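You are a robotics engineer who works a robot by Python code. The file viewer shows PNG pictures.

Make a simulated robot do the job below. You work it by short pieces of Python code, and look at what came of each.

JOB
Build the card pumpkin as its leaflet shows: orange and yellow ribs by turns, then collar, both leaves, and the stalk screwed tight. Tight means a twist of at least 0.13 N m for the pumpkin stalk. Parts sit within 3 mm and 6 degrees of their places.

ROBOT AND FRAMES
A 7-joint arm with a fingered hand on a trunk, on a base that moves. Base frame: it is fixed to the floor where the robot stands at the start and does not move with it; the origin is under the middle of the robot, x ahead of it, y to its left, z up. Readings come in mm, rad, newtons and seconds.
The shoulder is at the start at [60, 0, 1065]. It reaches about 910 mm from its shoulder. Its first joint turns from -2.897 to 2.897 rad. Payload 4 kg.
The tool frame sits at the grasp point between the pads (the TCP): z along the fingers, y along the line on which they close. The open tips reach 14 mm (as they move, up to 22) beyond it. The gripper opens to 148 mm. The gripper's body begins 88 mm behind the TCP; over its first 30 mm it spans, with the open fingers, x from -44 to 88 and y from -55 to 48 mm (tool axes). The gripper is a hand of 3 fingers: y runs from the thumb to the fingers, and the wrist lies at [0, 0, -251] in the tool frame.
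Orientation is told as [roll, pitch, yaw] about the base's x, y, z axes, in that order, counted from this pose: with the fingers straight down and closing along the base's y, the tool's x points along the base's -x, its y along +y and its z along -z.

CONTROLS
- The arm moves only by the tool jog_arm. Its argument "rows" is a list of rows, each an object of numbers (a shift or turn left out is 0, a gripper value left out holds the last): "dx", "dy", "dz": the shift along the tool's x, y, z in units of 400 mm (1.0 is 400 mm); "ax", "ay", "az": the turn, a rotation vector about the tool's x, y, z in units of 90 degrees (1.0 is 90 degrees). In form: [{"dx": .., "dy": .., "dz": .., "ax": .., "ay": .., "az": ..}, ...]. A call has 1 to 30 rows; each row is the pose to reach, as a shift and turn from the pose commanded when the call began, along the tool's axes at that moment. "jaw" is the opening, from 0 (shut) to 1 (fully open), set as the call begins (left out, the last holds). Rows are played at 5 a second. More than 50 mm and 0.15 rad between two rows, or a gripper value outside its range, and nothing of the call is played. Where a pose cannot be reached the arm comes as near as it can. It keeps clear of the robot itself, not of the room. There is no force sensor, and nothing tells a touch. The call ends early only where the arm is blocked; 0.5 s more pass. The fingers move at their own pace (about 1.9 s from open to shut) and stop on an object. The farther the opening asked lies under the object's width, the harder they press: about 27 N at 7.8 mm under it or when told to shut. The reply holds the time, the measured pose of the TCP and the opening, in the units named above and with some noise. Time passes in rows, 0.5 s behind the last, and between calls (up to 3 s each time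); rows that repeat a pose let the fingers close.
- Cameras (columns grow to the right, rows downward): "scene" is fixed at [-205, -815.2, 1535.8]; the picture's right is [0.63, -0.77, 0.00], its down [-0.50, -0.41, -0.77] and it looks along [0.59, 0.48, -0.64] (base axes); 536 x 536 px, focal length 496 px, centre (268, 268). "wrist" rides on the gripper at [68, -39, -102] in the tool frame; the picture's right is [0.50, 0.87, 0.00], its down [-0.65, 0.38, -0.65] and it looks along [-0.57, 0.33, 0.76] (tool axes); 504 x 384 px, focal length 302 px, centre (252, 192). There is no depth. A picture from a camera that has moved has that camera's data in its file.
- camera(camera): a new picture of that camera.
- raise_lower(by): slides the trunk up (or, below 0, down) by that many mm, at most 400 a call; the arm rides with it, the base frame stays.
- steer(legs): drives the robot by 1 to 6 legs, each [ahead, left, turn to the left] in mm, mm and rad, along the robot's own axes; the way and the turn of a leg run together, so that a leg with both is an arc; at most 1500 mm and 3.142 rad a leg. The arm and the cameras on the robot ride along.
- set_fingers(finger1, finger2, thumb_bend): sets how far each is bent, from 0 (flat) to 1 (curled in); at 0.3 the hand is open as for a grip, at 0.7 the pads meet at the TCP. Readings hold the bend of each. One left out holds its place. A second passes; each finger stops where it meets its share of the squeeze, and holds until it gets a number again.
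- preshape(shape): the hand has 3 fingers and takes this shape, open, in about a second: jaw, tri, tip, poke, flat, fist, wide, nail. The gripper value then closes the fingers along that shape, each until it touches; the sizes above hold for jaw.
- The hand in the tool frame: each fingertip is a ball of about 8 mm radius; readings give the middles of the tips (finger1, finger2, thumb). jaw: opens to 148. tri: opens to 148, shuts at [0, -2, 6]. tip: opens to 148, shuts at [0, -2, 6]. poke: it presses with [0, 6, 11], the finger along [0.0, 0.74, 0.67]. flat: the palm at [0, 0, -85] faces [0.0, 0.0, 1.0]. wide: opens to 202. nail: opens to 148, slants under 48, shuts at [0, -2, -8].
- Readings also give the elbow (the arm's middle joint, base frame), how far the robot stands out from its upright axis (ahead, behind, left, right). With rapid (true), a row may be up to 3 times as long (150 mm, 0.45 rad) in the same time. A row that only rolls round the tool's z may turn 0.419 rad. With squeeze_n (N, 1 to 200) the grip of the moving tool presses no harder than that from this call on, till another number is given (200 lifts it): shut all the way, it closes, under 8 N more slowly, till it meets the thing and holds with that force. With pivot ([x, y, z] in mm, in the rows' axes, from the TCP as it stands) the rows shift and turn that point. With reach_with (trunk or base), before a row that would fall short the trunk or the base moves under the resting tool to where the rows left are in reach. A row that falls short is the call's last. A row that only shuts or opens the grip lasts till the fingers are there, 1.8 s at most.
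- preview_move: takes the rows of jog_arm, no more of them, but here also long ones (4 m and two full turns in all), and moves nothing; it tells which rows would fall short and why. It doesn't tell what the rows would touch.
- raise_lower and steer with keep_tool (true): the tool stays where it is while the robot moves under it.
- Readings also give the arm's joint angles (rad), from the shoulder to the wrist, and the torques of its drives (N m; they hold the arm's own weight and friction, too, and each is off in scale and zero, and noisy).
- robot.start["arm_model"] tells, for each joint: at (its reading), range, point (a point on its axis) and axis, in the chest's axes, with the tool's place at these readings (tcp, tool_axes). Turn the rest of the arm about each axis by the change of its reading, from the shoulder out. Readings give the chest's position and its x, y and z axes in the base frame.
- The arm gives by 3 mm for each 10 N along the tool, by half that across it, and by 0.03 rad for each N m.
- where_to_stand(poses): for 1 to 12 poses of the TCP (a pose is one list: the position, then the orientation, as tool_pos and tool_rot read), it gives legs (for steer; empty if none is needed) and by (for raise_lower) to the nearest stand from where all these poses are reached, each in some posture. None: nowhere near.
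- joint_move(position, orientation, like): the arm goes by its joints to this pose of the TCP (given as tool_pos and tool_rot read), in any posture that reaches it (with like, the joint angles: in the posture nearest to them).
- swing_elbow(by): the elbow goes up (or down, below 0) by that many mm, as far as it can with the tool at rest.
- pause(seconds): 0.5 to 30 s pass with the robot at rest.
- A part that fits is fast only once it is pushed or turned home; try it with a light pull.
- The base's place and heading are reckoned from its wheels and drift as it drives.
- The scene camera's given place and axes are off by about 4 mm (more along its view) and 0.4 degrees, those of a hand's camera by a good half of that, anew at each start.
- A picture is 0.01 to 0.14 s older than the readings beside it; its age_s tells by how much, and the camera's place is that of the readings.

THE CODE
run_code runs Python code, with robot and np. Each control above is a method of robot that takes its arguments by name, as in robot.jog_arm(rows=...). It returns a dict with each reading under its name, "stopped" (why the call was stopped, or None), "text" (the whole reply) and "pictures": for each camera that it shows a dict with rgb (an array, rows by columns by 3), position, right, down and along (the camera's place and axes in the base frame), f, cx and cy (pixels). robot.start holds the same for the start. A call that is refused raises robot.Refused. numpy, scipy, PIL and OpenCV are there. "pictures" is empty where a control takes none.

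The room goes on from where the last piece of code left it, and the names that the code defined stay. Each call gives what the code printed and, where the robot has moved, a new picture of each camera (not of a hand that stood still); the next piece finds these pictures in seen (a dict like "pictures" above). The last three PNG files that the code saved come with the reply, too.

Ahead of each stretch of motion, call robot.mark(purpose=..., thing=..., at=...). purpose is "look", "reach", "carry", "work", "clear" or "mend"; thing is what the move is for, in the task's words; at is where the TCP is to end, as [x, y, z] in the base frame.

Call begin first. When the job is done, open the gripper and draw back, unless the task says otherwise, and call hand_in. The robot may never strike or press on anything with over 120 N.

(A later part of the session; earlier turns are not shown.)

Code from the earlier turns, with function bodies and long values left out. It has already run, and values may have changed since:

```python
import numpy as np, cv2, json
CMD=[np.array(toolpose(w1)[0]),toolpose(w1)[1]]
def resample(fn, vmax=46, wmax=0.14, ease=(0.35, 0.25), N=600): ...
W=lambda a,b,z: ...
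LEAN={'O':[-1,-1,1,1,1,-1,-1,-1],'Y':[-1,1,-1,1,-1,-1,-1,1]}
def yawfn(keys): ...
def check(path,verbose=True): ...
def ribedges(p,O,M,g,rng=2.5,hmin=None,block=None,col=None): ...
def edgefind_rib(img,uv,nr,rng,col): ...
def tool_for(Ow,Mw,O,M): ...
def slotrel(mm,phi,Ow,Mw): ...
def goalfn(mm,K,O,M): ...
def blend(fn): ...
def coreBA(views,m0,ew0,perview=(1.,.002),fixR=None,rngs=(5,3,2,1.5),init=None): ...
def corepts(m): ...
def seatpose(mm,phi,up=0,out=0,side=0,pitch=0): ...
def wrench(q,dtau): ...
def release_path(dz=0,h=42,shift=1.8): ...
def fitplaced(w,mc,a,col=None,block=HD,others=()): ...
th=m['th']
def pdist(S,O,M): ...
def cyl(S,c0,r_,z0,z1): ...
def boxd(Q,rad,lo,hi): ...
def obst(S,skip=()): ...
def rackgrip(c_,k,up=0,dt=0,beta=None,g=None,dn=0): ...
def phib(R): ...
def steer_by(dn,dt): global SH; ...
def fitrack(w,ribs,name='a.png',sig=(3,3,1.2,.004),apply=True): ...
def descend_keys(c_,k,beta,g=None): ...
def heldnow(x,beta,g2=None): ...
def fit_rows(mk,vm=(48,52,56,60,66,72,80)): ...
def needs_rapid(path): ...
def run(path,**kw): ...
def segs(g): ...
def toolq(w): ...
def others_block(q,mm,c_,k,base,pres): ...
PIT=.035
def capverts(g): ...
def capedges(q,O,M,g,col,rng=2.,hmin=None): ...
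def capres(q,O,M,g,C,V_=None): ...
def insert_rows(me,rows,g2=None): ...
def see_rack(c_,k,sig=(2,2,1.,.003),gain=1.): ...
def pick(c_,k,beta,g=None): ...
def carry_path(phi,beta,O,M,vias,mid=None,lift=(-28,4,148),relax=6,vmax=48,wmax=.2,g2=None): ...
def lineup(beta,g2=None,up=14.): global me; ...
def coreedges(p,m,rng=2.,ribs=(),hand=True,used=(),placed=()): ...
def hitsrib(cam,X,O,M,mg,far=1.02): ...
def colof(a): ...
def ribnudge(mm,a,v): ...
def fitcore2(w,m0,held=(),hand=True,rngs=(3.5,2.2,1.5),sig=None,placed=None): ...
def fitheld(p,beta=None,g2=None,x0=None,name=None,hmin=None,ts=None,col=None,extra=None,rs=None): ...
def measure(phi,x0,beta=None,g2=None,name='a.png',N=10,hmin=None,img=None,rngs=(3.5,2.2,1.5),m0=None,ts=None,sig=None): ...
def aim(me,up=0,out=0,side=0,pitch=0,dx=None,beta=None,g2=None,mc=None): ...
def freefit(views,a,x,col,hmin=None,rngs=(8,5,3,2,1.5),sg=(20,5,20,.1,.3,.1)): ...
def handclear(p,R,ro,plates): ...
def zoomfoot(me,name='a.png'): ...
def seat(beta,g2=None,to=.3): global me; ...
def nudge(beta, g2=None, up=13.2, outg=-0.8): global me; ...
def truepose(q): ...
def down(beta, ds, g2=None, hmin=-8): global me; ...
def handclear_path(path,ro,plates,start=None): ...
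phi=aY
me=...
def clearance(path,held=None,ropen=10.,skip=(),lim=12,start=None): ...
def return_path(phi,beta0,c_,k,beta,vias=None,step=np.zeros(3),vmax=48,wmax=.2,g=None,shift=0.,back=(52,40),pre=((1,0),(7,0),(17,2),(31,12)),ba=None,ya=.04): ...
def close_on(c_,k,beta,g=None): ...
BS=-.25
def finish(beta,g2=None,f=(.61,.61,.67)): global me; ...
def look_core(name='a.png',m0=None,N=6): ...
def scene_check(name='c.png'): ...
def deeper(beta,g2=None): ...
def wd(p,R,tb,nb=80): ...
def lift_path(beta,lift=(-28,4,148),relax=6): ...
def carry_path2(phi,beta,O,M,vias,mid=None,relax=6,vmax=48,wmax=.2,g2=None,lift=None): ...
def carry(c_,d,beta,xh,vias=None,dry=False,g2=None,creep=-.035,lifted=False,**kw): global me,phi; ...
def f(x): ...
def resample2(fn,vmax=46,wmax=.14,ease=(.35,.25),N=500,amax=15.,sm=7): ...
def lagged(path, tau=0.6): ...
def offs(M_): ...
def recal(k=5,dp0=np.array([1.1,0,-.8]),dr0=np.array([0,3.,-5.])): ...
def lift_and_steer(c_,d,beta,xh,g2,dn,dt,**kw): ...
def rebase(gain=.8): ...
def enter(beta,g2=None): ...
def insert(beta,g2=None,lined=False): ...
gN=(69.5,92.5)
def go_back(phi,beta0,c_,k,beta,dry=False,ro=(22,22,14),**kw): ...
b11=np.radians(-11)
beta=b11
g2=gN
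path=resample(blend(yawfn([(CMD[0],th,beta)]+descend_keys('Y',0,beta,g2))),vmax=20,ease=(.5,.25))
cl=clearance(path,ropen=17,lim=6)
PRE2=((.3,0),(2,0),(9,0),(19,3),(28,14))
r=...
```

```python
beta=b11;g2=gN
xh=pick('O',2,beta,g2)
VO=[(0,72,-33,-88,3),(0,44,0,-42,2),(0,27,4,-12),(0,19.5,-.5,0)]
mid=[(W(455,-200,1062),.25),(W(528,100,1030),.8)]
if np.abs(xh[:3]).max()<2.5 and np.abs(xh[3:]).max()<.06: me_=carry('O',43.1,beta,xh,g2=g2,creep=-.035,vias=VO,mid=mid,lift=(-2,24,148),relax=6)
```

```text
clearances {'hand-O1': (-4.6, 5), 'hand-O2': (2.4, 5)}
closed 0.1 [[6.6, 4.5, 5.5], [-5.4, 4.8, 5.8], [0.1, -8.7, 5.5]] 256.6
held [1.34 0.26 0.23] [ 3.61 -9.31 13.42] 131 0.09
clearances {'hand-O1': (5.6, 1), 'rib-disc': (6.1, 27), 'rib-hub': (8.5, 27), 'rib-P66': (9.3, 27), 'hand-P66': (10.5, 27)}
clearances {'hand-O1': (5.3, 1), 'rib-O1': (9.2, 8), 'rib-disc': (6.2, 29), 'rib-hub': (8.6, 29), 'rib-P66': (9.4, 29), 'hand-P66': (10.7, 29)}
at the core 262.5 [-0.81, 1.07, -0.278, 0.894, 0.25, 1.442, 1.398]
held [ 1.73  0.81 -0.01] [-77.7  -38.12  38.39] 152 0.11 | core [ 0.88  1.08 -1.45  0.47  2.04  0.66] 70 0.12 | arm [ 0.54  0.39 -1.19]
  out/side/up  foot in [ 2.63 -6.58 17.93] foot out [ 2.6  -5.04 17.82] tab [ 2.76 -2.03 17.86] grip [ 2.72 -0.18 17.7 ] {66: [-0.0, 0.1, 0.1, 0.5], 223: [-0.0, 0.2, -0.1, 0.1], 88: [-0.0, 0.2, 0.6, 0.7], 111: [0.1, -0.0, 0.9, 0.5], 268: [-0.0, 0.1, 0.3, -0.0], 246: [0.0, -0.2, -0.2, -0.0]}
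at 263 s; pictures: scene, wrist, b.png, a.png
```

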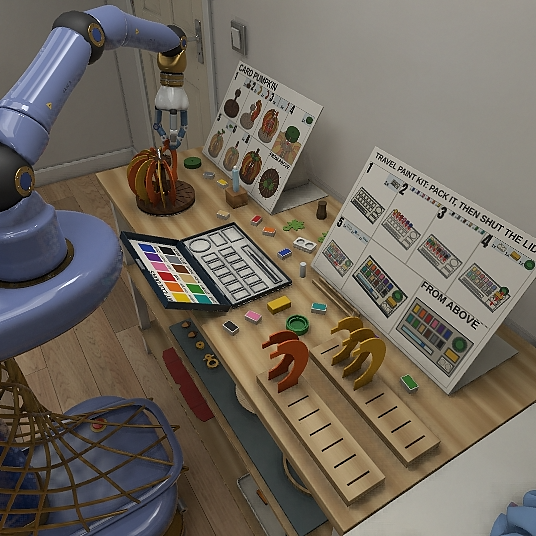

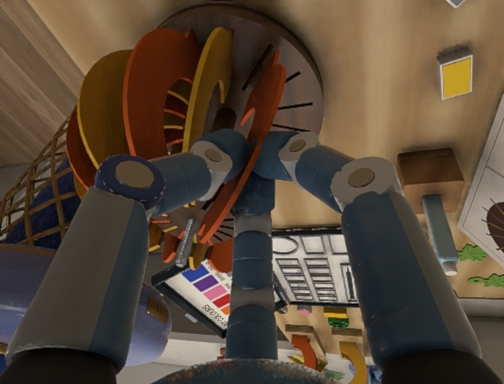

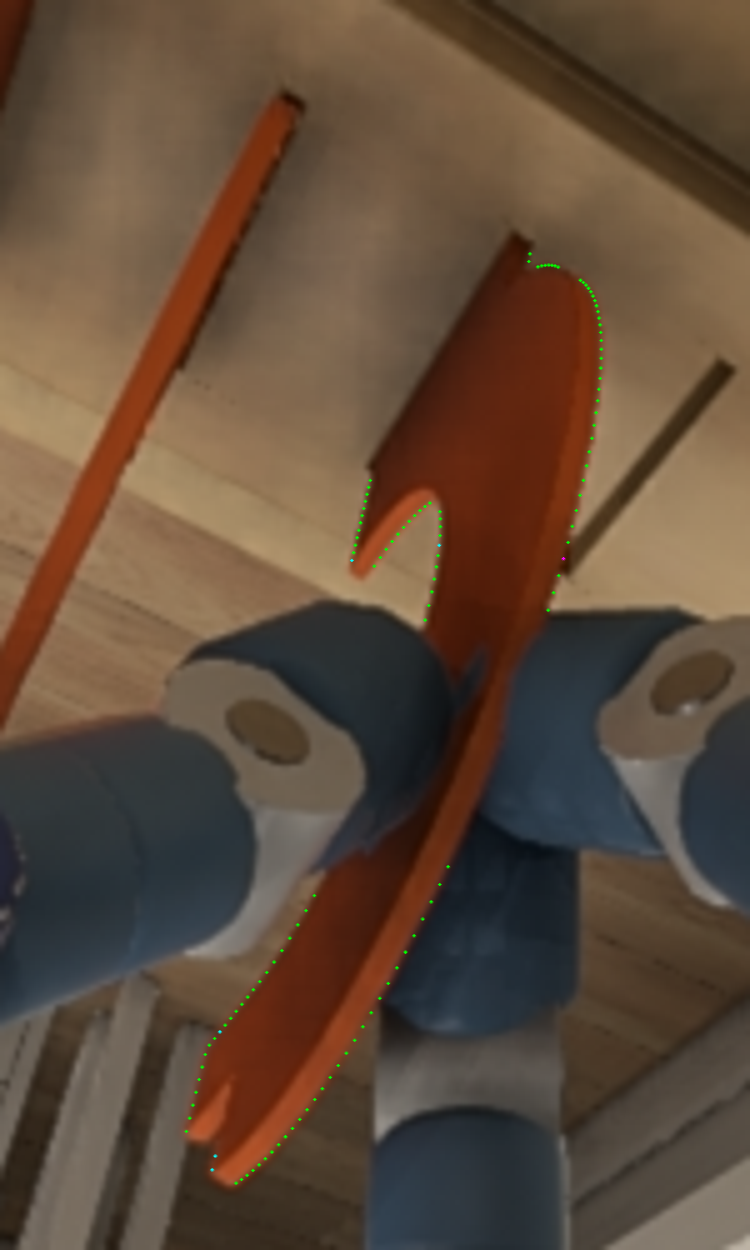

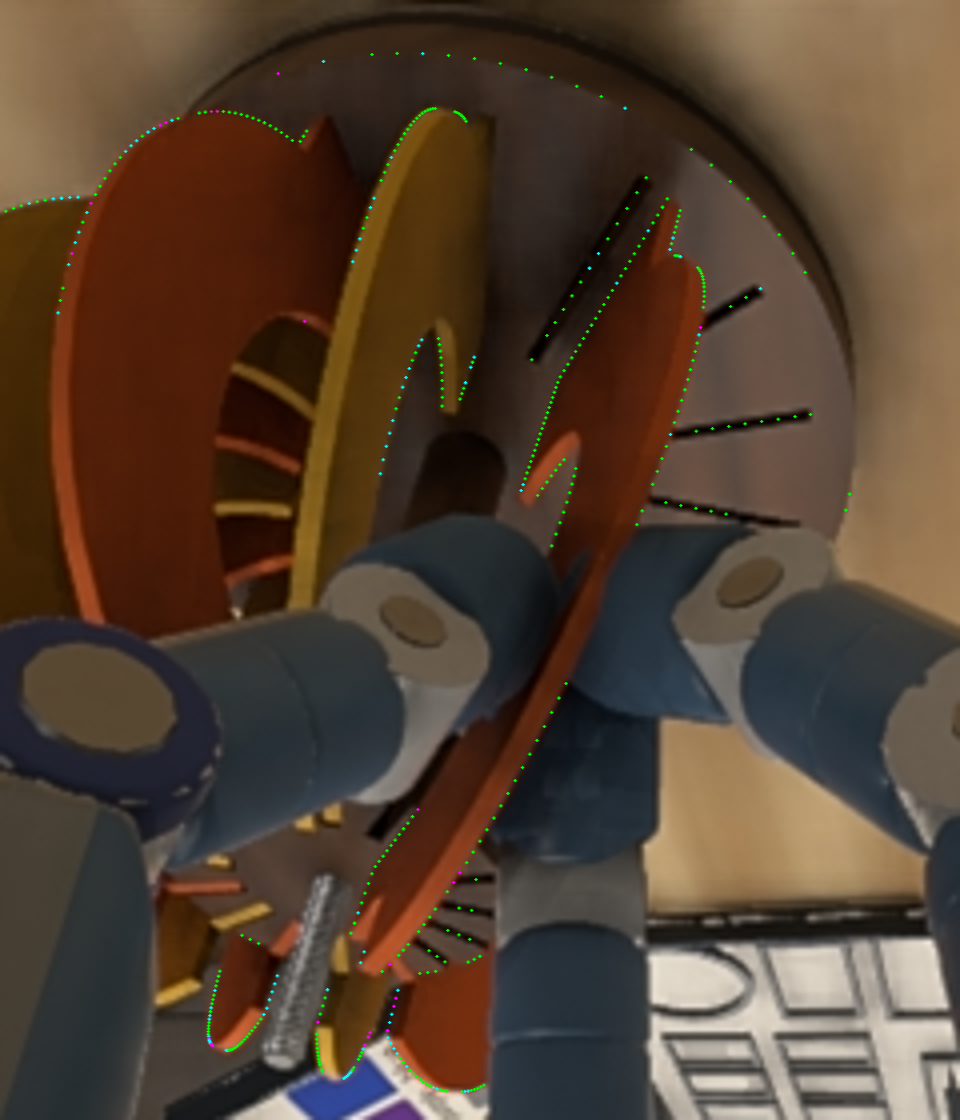

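```python
k=aim(me,up=14.,out=-1.3,side=BS,pitch=PIT,g2=g2)
if check([k]): print(insert(beta,g2))
```

```text
1 rows: every row is in reach | sim end [-0.77  1.12 -0.26  0.81  0.29  1.51  1.42]
held [1.82 0.83 0.03] [-77.21 -36.96  36.45] 113 0.11 | core [ 0.35  1.05 -2.8  -0.12  1.16  0.29] 64 0.08 | arm [ 0.75  0.63 -0.09]
  out/side/up  foot in [-0.16  0.15 17.05] foot out [-0.19  0.06 15.66] tab [ 3.48 -0.08 17.47] grip [ 3.35 -0.19 15.66] {66: [0.0, 0.1, 0.2, 0.7], 223: [-0.0, 0.0, 0.1, 0.2], 88: [-0.0, 0.2, 0.6, 0.9], 111: [0.1, -0.1, 0.8, 0.1], 246: [0.0, -0.1, -0.0, 0.2], 268: [0.0, 0.0, 0.4, 0.3]}
held [1.88 0.85 0.  ] [-77.51 -35.74  37.09] 117 0.13 | core [-0.47  0.68 -4.91 -1.08  1.05  1.87] 64 0.09 | arm [-0.87  0.13 -2.26]
  out/side/up  foot in [-2.59 -0.42 13.21] foot out [-2.63 -0.41 11.42] tab [ 2.1  -0.32 13.73] grip [ 1.91 -0.31 11.41] {66: [0.0, 0.1, 0.1, 0.5], 223: [-0.1, 0.0, 0.1, 0.2], 88: [-0.0, 0.2, 0.6, 0.9], 111: [0.1, -0.1, 0.9, 0.1], 246: [0.0, -0.1, -0.1, 0.1], 268: [0.0, 0.1, 0.4, 0.1]}
STOP after nudge [-0.17 -0.16 -0.07]
False
at 264 s; pictures: scene, wrist, a.png, b.png
```

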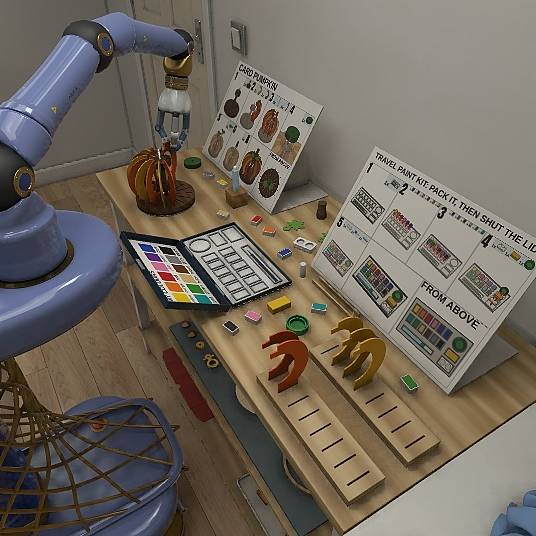

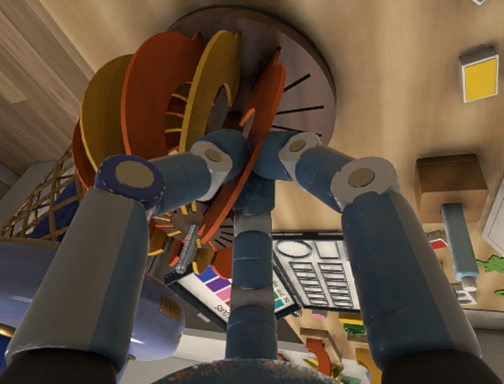

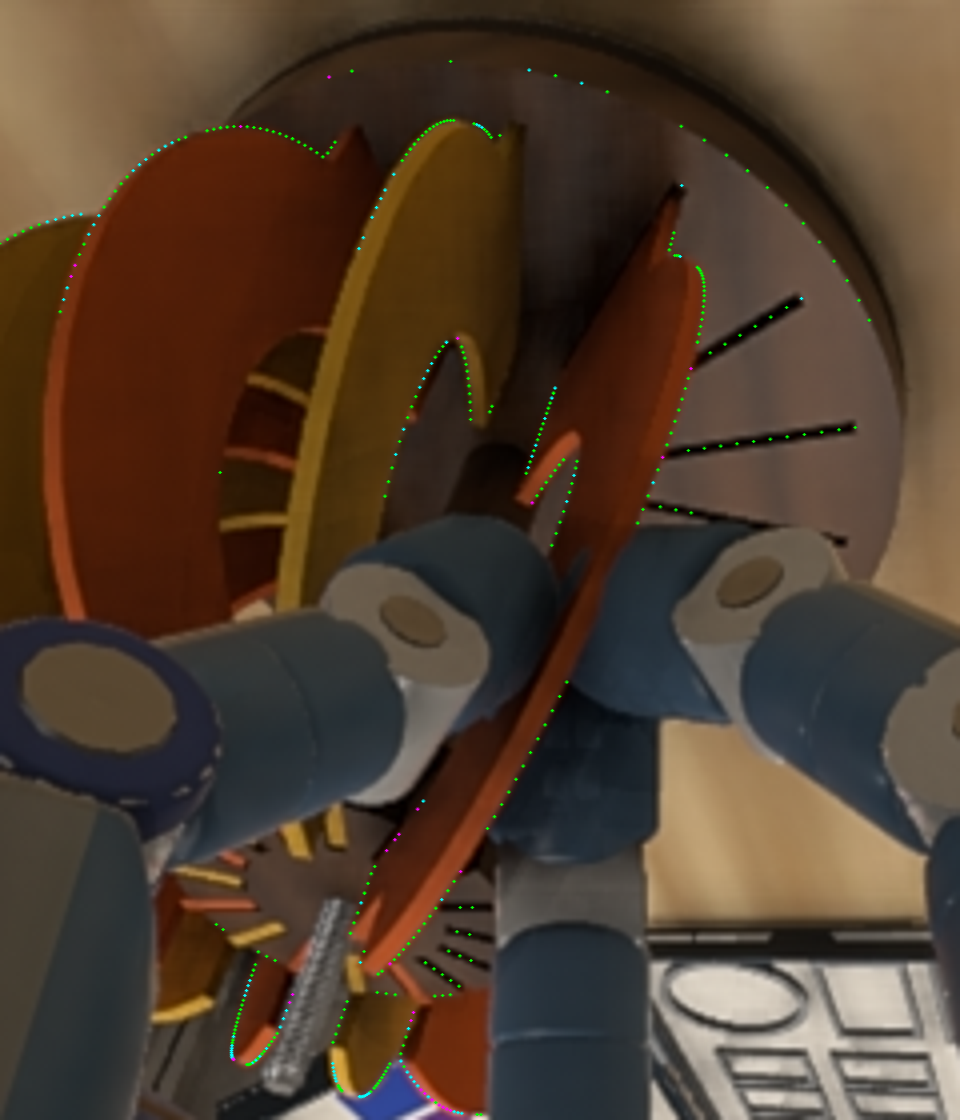

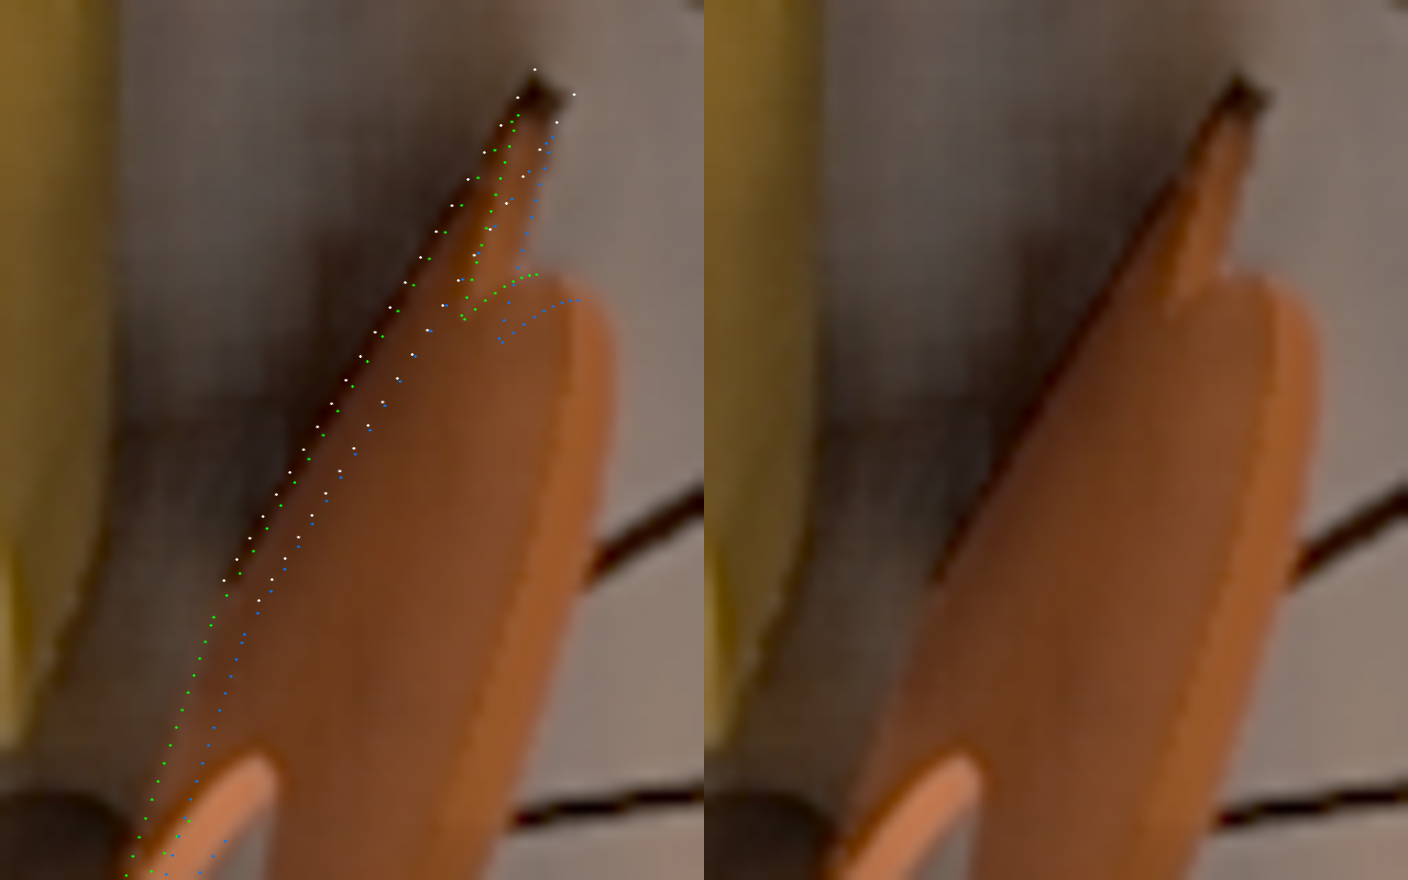

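```python
F=down(beta,[(.3,1.,.1),(.9,1.5,.1),(2.,1.5,.1),(2.,1.5,.1)],g2);zoomfoot(me,'b.png')
if me['rel'][1,2]<10.6 and np.linalg.norm(F)<3.5 and abs(me['rel'][1,1]-BS)<.9 and -2<me['rel'][1,0]<.2:
    ok=deeper(beta,g2);print(ok)
    if ok: print(finish(beta,g2))
```

```text
held [1.99 0.87 0.02] [-74.42 -35.33  37.24] 112 0.14 | core [ 0.29  2.03 -3.26 -0.23  1.82  0.77] 69 0.09 | arm [ 0.76  1.3  -1.26]
  out/side/up  foot in [-0.34 -0.31 11.43] foot out [-0.38 -0.37  9.62] tab [ 4.42 -0.59 11.96] grip [ 4.23 -0.66  9.6 ] {66: [-0.0, 0.1, 0.1, 0.6], 223: [-0.0, 0.0, 0.1, 0.2], 88: [-0.0, 0.2, 0.6, 0.9], 111: [0.1, -0.0, 0.9, 0.3], 246: [0.0, -0.2, -0.2, 0.1], 268: [-0.0, 0.1, 0.6, -0.0]}
force [-0.13 -0.15  0.45]
held [1.88 0.85 0.09] [-73.04 -36.28  37.47] 109 0.14 | core [ 0.69  1.99 -2.98 -0.28  1.29 -0.62] 70 0.07 | arm [ 1.43  1.18 -0.64]
  out/side/up  foot in [ 0.2  -0.11  7.55] foot out [ 0.17 -0.12  5.86] tab [ 4.63 -0.43  8.04] grip [ 4.46 -0.44  5.85] {66: [0.0, 0.2, 0.1, 0.6], 223: [-0.0, 0.1, -0.0, 0.0], 88: [-0.0, 0.2, 0.6, 1.0], 111: [0.1, -0.0, 0.9, 0.3], 246: [0.0, -0.2, -0.2, -0.0], 268: [-0.0, 0.2, 0.7, -0.3]}
force [ 0.05 -0.1  -0.66]
True
force [0.08 0.01 0.99]
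held [1.95 0.88 0.07] [-78.87 -37.08  45.29] 101 0.13 | core [-1.62  1.19 -5.52  0.68  2.15  0.42] 77 0.09 | arm [-0.65  0.72 -0.42]
  out/side/up  foot in [-0.46 -0.03 -0.98] foot out [-0.46  0.26 -1.16] tab [ 0.02 -0.23 -0.92] grip [ 0.    0.14 -1.16] {66: [-0.0, 0.1, 0.0, 0.4], 223: [-0.0, -0.0, 0.2, 0.5], 88: [-0.1, 0.2, 0.6, 0.8], 246: [0.0, -0.2, -0.2, 0.0], 111: [0.1, -0.0, 1.0, 0.5], 268: [-0.0, 0.1, 0.4, 0.0]}
[[14.4, 8.6, 4.9], [-12.8, 5.9, 4.6], [0.3, -15.4, 7.0]] [0.66, 0.67, 0.67]
{43: [-0.3, 0.2, -1.1, 0.3], 66: [0.0, 0.1, 0.0, 0.4], 223: [-0.0, -0.0, 0.2, 0.4], 88: [-0.0, 0.2, 0.6, 0.9], 111: [0.1, -0.0, 1.0, 0.4], 246: [0.0, -0.2, -0.2, 0.0]} [-1.47  1.26 -0.    0.61  0.    0.  ]
True
at 268 s; pictures: scene, wrist, b.png, a.png
```

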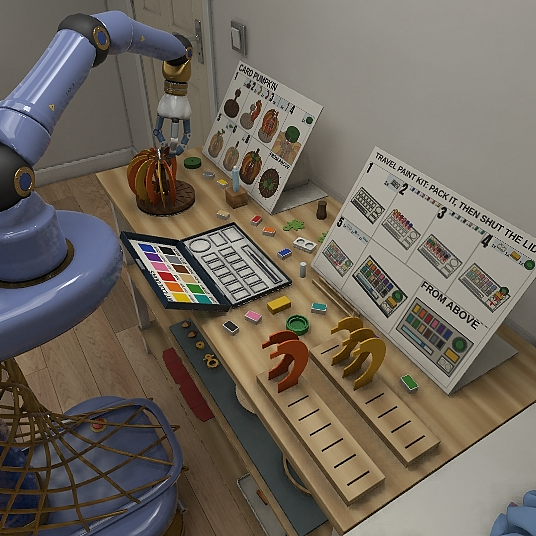

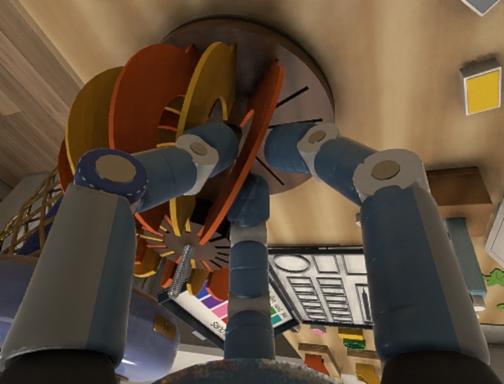

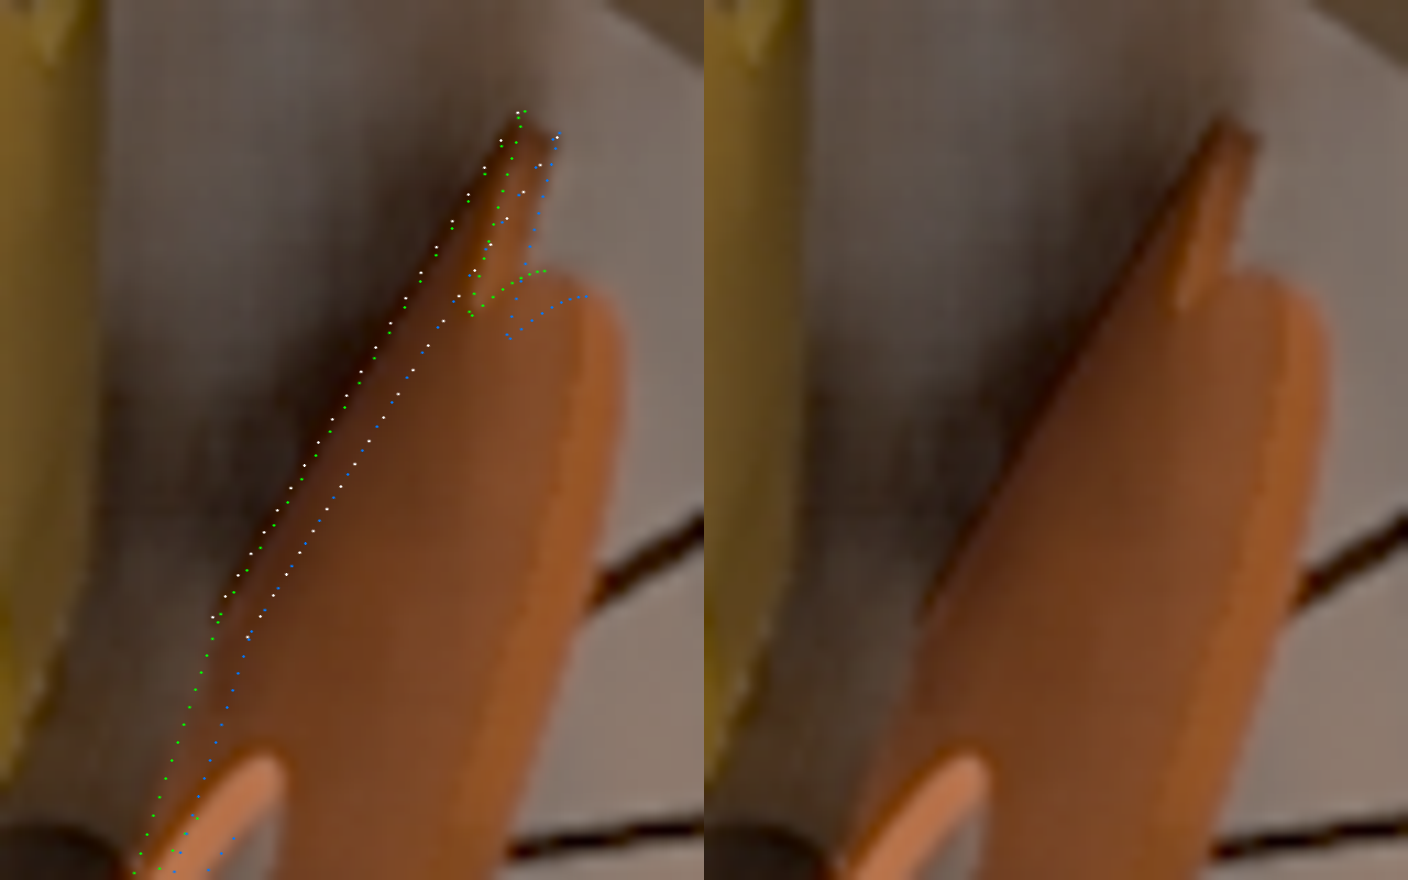

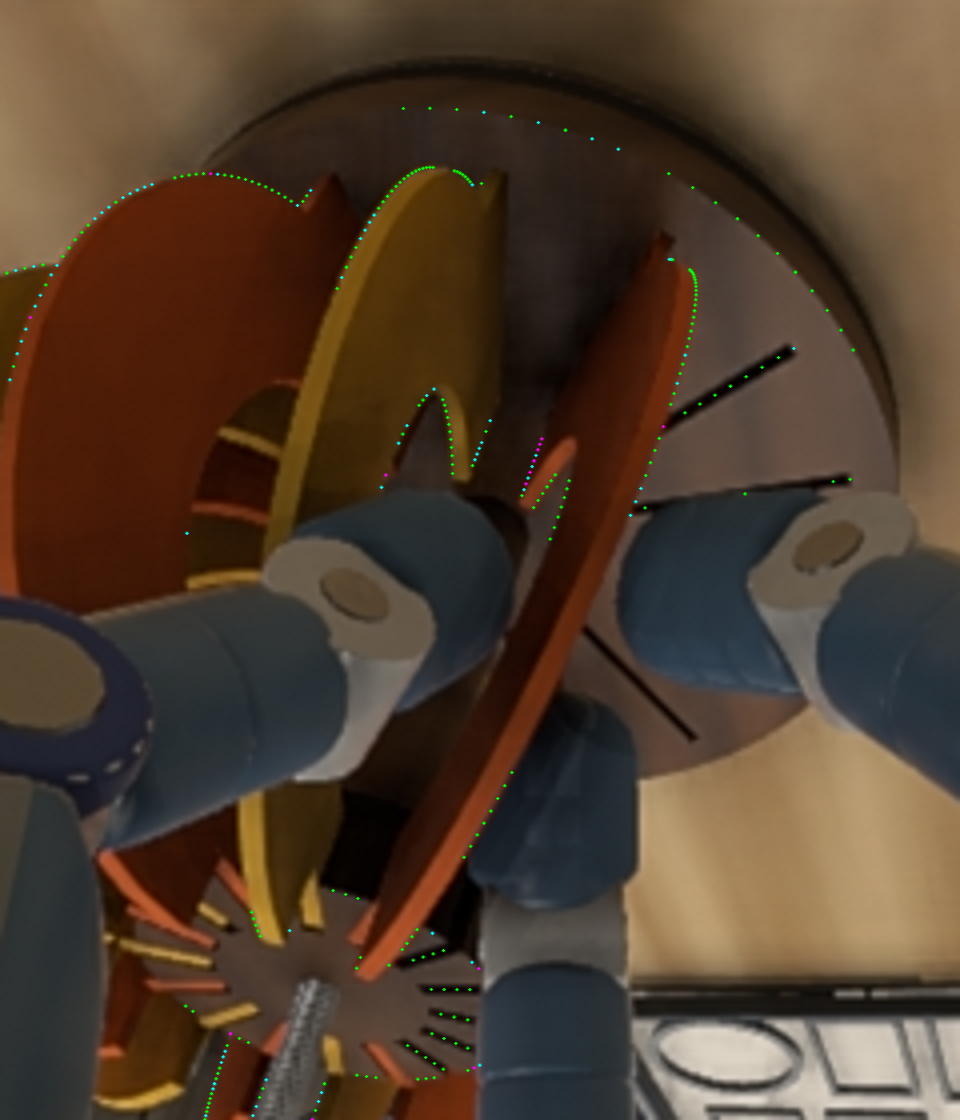

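```python
PRE3=((.3,0),(2,0),(8,1),(14,7),(19,20));b10=np.radians(-10);gF=(70.,92.5)
r=go_back(phi,beta,'Y',1,b10,g=gF,ro=(22,22,15),shift=.8,pre=PRE3,back=(17,60,10),ba=np.radians(-4),vias=[(W(515,170,1005),.8,2),(W(515,-230,1003),.17,3)])
if isinstance(r,dict): see_rack('Y',1,sig=(3,3,1.5,.003))
```

```text
clearances {'hand-hub': (8.4, 1), 'hand-P66': (-0.4, 1), 'hand-P43': (2.2, 4)}
clearances {'hand-P43': (3.5, 1)}
clearances {}
at the rack 273.6 [0.499, 1.129, -0.555, 0.735, 0.37, 1.487, 0.73]
rack shift n,t,z [ 0.26 -0.93 -1.16] turn -2.2 leans {('Y', 1): -31.0, ('Y', 2): -32.0, ('Y', 3): 24.0, ('O', 0): -7.0, ('O', 1): 42.0} [106, 77, 53, 24, 24]
in command space [-0.55 -1.08 -0.98]
at 274 s; pictures: scene, wrist, c.png
```

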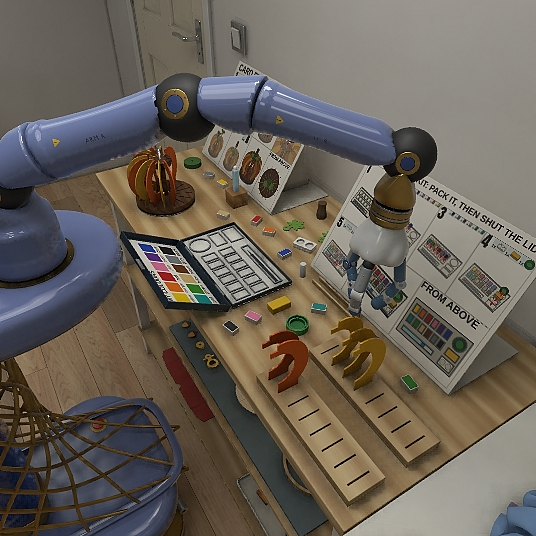

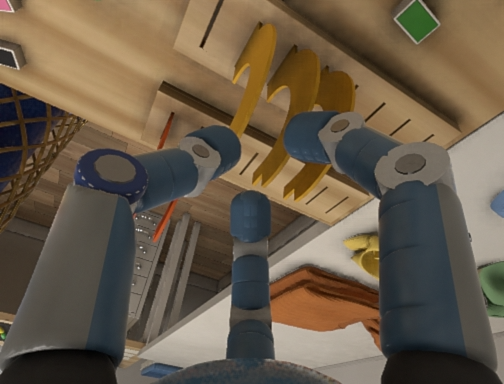

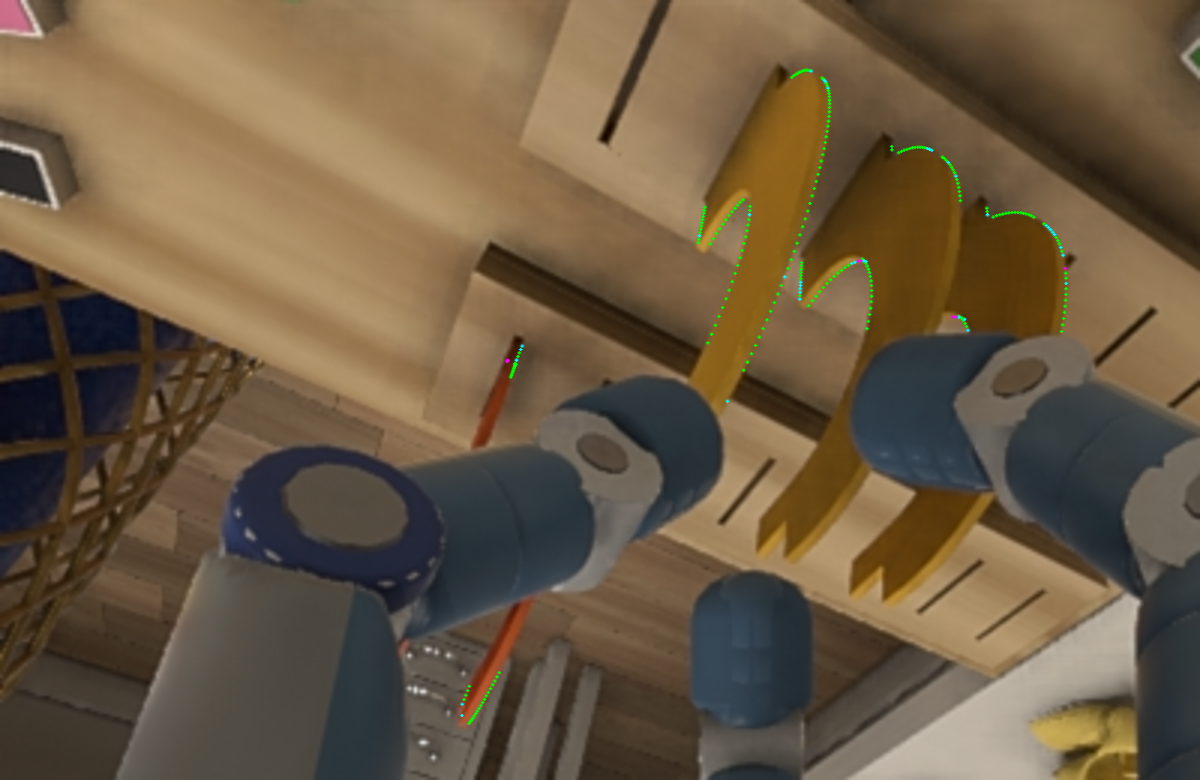

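```python
beta=b10;g2=gF
xh=pick('Y',1,beta,g2)
VO=[(0,72,-8,-98,3),(0,44,6,-42,2),(0,27,4,-12),(0,19.5,-.5,0)]
mid=[(W(505,-190,1062),.25),(W(536,80,1030),.8)]
if np.abs(xh[:3]).max()<2.5 and np.abs(xh[3:]).max()<.06: me_=carry('Y',20.6,beta,xh,g2=g2,creep=-.035,vias=VO,mid=mid,lift=(-20,24,147),relax=7)
```

```text
clearances {'hand-Y1': (0.5, 5), 'hand-Y2': (0.9, 4)}
closed 4.4 [[7.9, 5.0, 6.4], [-9.8, 6.0, 5.8], [0.3, -11.1, 5.7]] 276.0
held [-0.66  0.26  0.06] [19.91 -6.63 -0.6 ] 127 0.11
clearances {'hand-Y2': (6.6, 1), 'rib-disc': (6.1, 26), 'rib-hub': (8.5, 26), 'rib-P43': (9.3, 26), 'hand-P43': (11.7, 26)}
clearances {'hand-Y2': (6.5, 1), 'rib-disc': (6.2, 28), 'rib-hub': (8.6, 28), 'rib-P43': (9.4, 28), 'hand-P43': (11.9, 28)}
at the core 281.7 [-0.761, 1.033, -0.314, 0.972, 0.333, 1.386, 1.669]
held [-0.58  0.22  0.29] [-108.1   -22.55   23.2 ] 148 0.13 | core [ 0.08 -0.15 -2.31  0.24  2.26  0.09] 67 0.1 | arm [ 0.13 -0.5  -1.7 ]
  out/side/up  foot in [  1.66 -11.71  19.06] foot out [  1.63 -10.24  18.36] tab [ 3.13 -2.25 18.83] grip [ 3.05 -0.62 17.93] {43: [0.0, 0.1, 0.1, 0.5], 223: [0.0, -0.1, -0.0, 0.3], 88: [0.0, 0.1, 0.4, 1.0], 66: [0.1, 0.1, 0.1, 0.8], 201: [-0.0, 0.2, -0.0, 0.5], 246: [-0.0, 0.0, 0.2, 0.3]}
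at 282 s; pictures: scene, wrist, b.png, a.png
```

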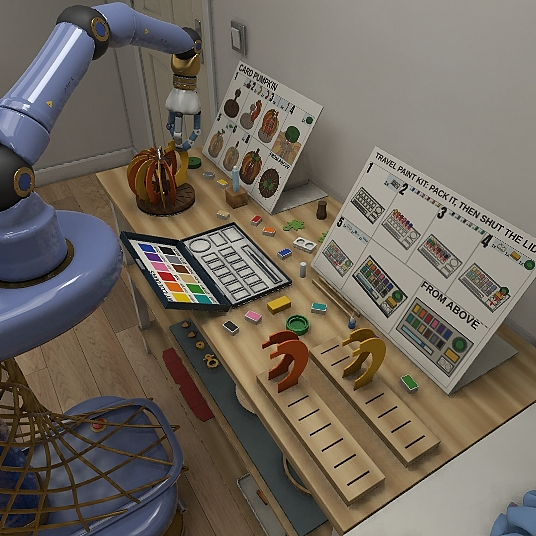

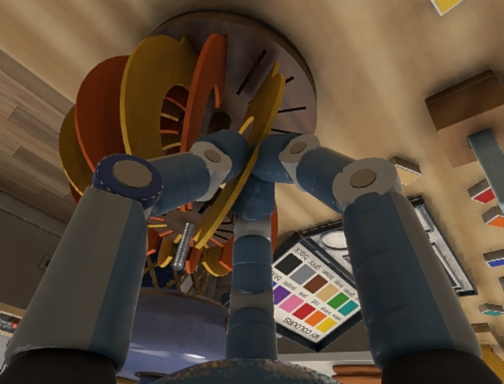

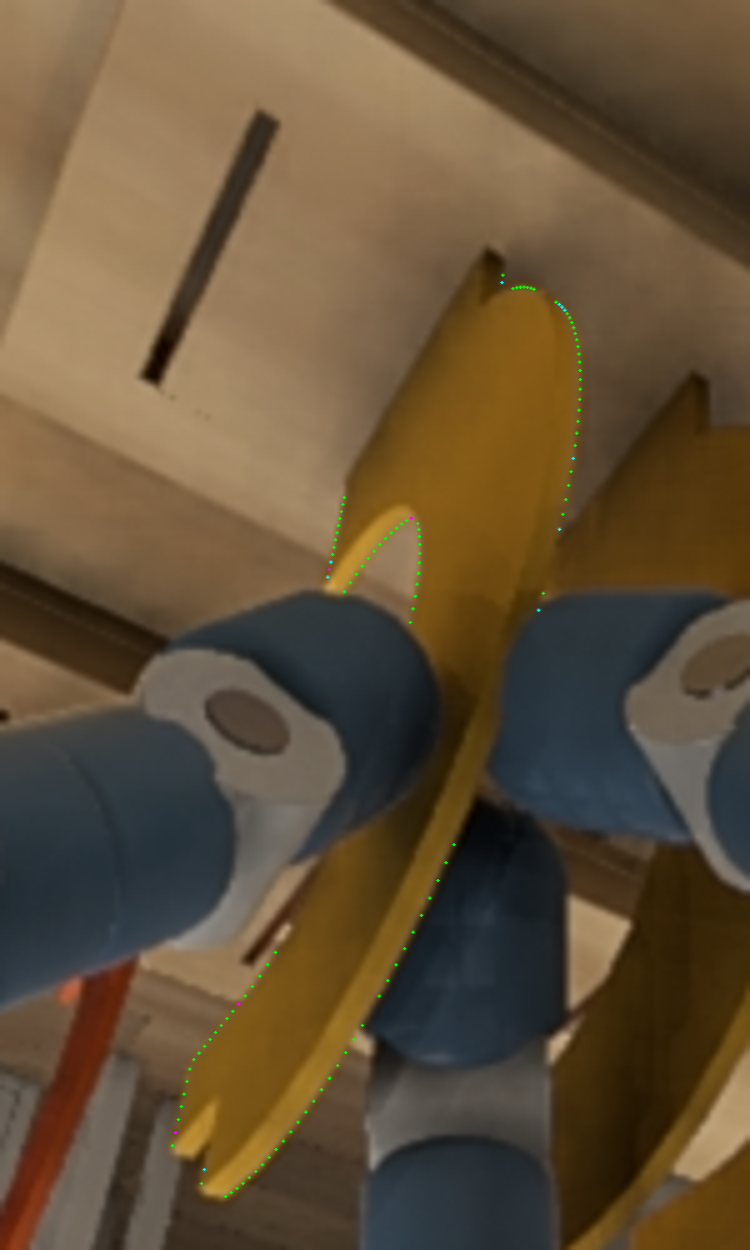

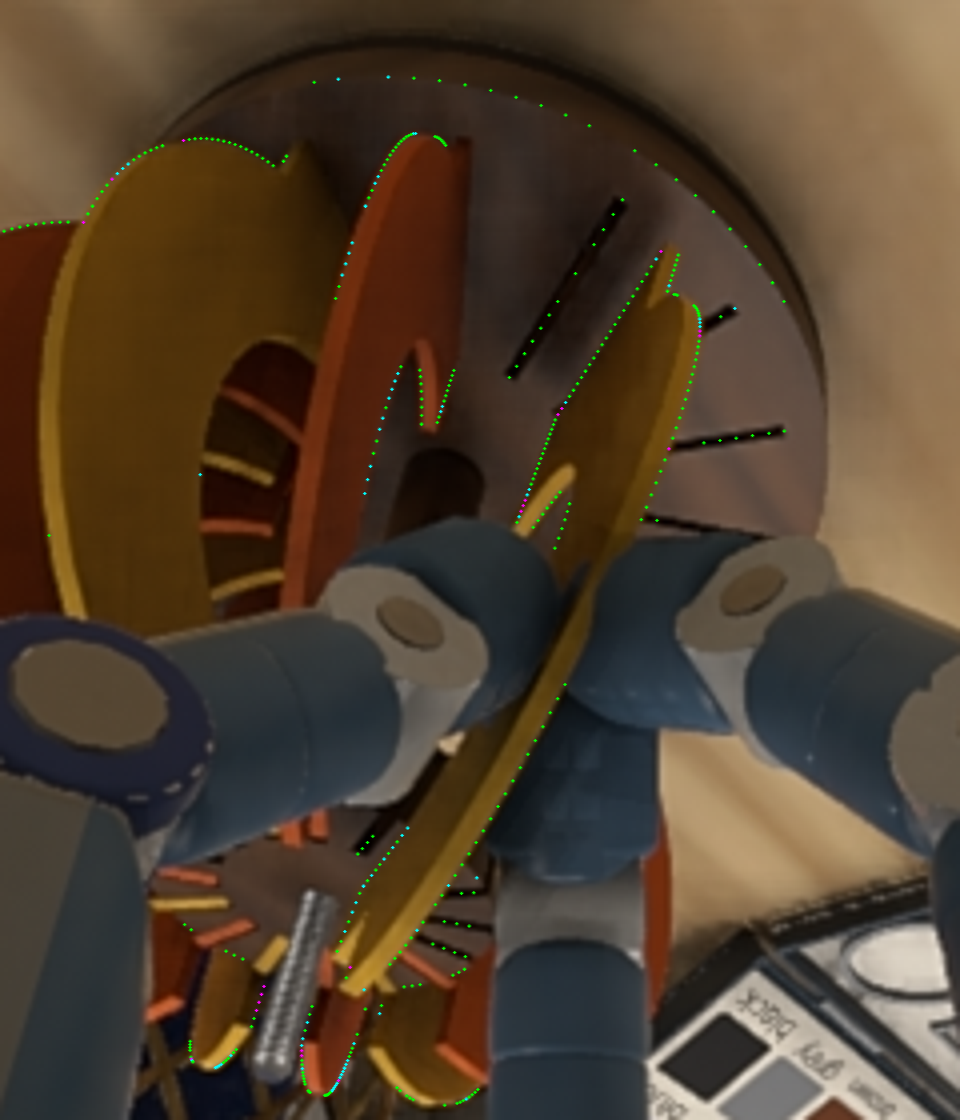

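```python
k=aim(me,up=14.,out=-1.3,side=BS,pitch=PIT,g2=g2)
if check([k]): print(insert(beta,g2))
```

```text
1 rows: every row is in reach | sim end [-0.71  1.03 -0.28  1.    0.39  1.37  1.64]
held [-0.58  0.24  0.49] [-110.32  -28.06   21.53] 114 0.13 | core [ 0.24  0.82 -2.55 -0.71  3.06 -2.73] 66 0.1 | arm [ 0.56  1.09 -1.73]
  out/side/up  foot in [-0.97  0.34 16.58] foot out [-1.    0.38 15.19] tab [ 2.66  0.63 17.  ] grip [ 2.53  0.68 15.2 ] {43: [0.1, 0.1, 0.1, 0.6], 66: [0.1, 0.1, -0.2, 0.7], 88: [0.1, 0.1, 0.3, 1.1], 223: [0.0, -0.1, 0.1, 0.5], 201: [-0.1, 0.3, -0.0, 0.6], 111: [0.0, 0.0, 0.8, 0.7]}
held [-0.56  0.31  0.64] [-111.6   -27.31   20.56] 120 0.2 | core [-0.09  1.42 -4.09  0.45  2.39 -1.21] 69 0.06 | arm [ 0.49  1.09 -1.09]
  out/side/up  foot in [-1.1  -0.91 13.65] foot out [-1.13 -0.88 12.18] tab [ 2.72 -0.59 14.08] grip [ 2.58 -0.56 12.18] {43: [-0.0, 0.2, 0.1, 0.6], 66: [0.1, 0.1, -0.1, 0.7], 223: [0.0, -0.1, 0.1, 0.6], 88: [0.1, 0.1, 0.4, 0.9], 246: [-0.0, 0.1, -0.2, -1.0], 201: [-0.0, 0.1, 0.1, 0.4]}
STOP after nudge [-0.66 -0.63 -0.34]
False
at 283 s; pictures: scene, wrist, a.png, b.png
```

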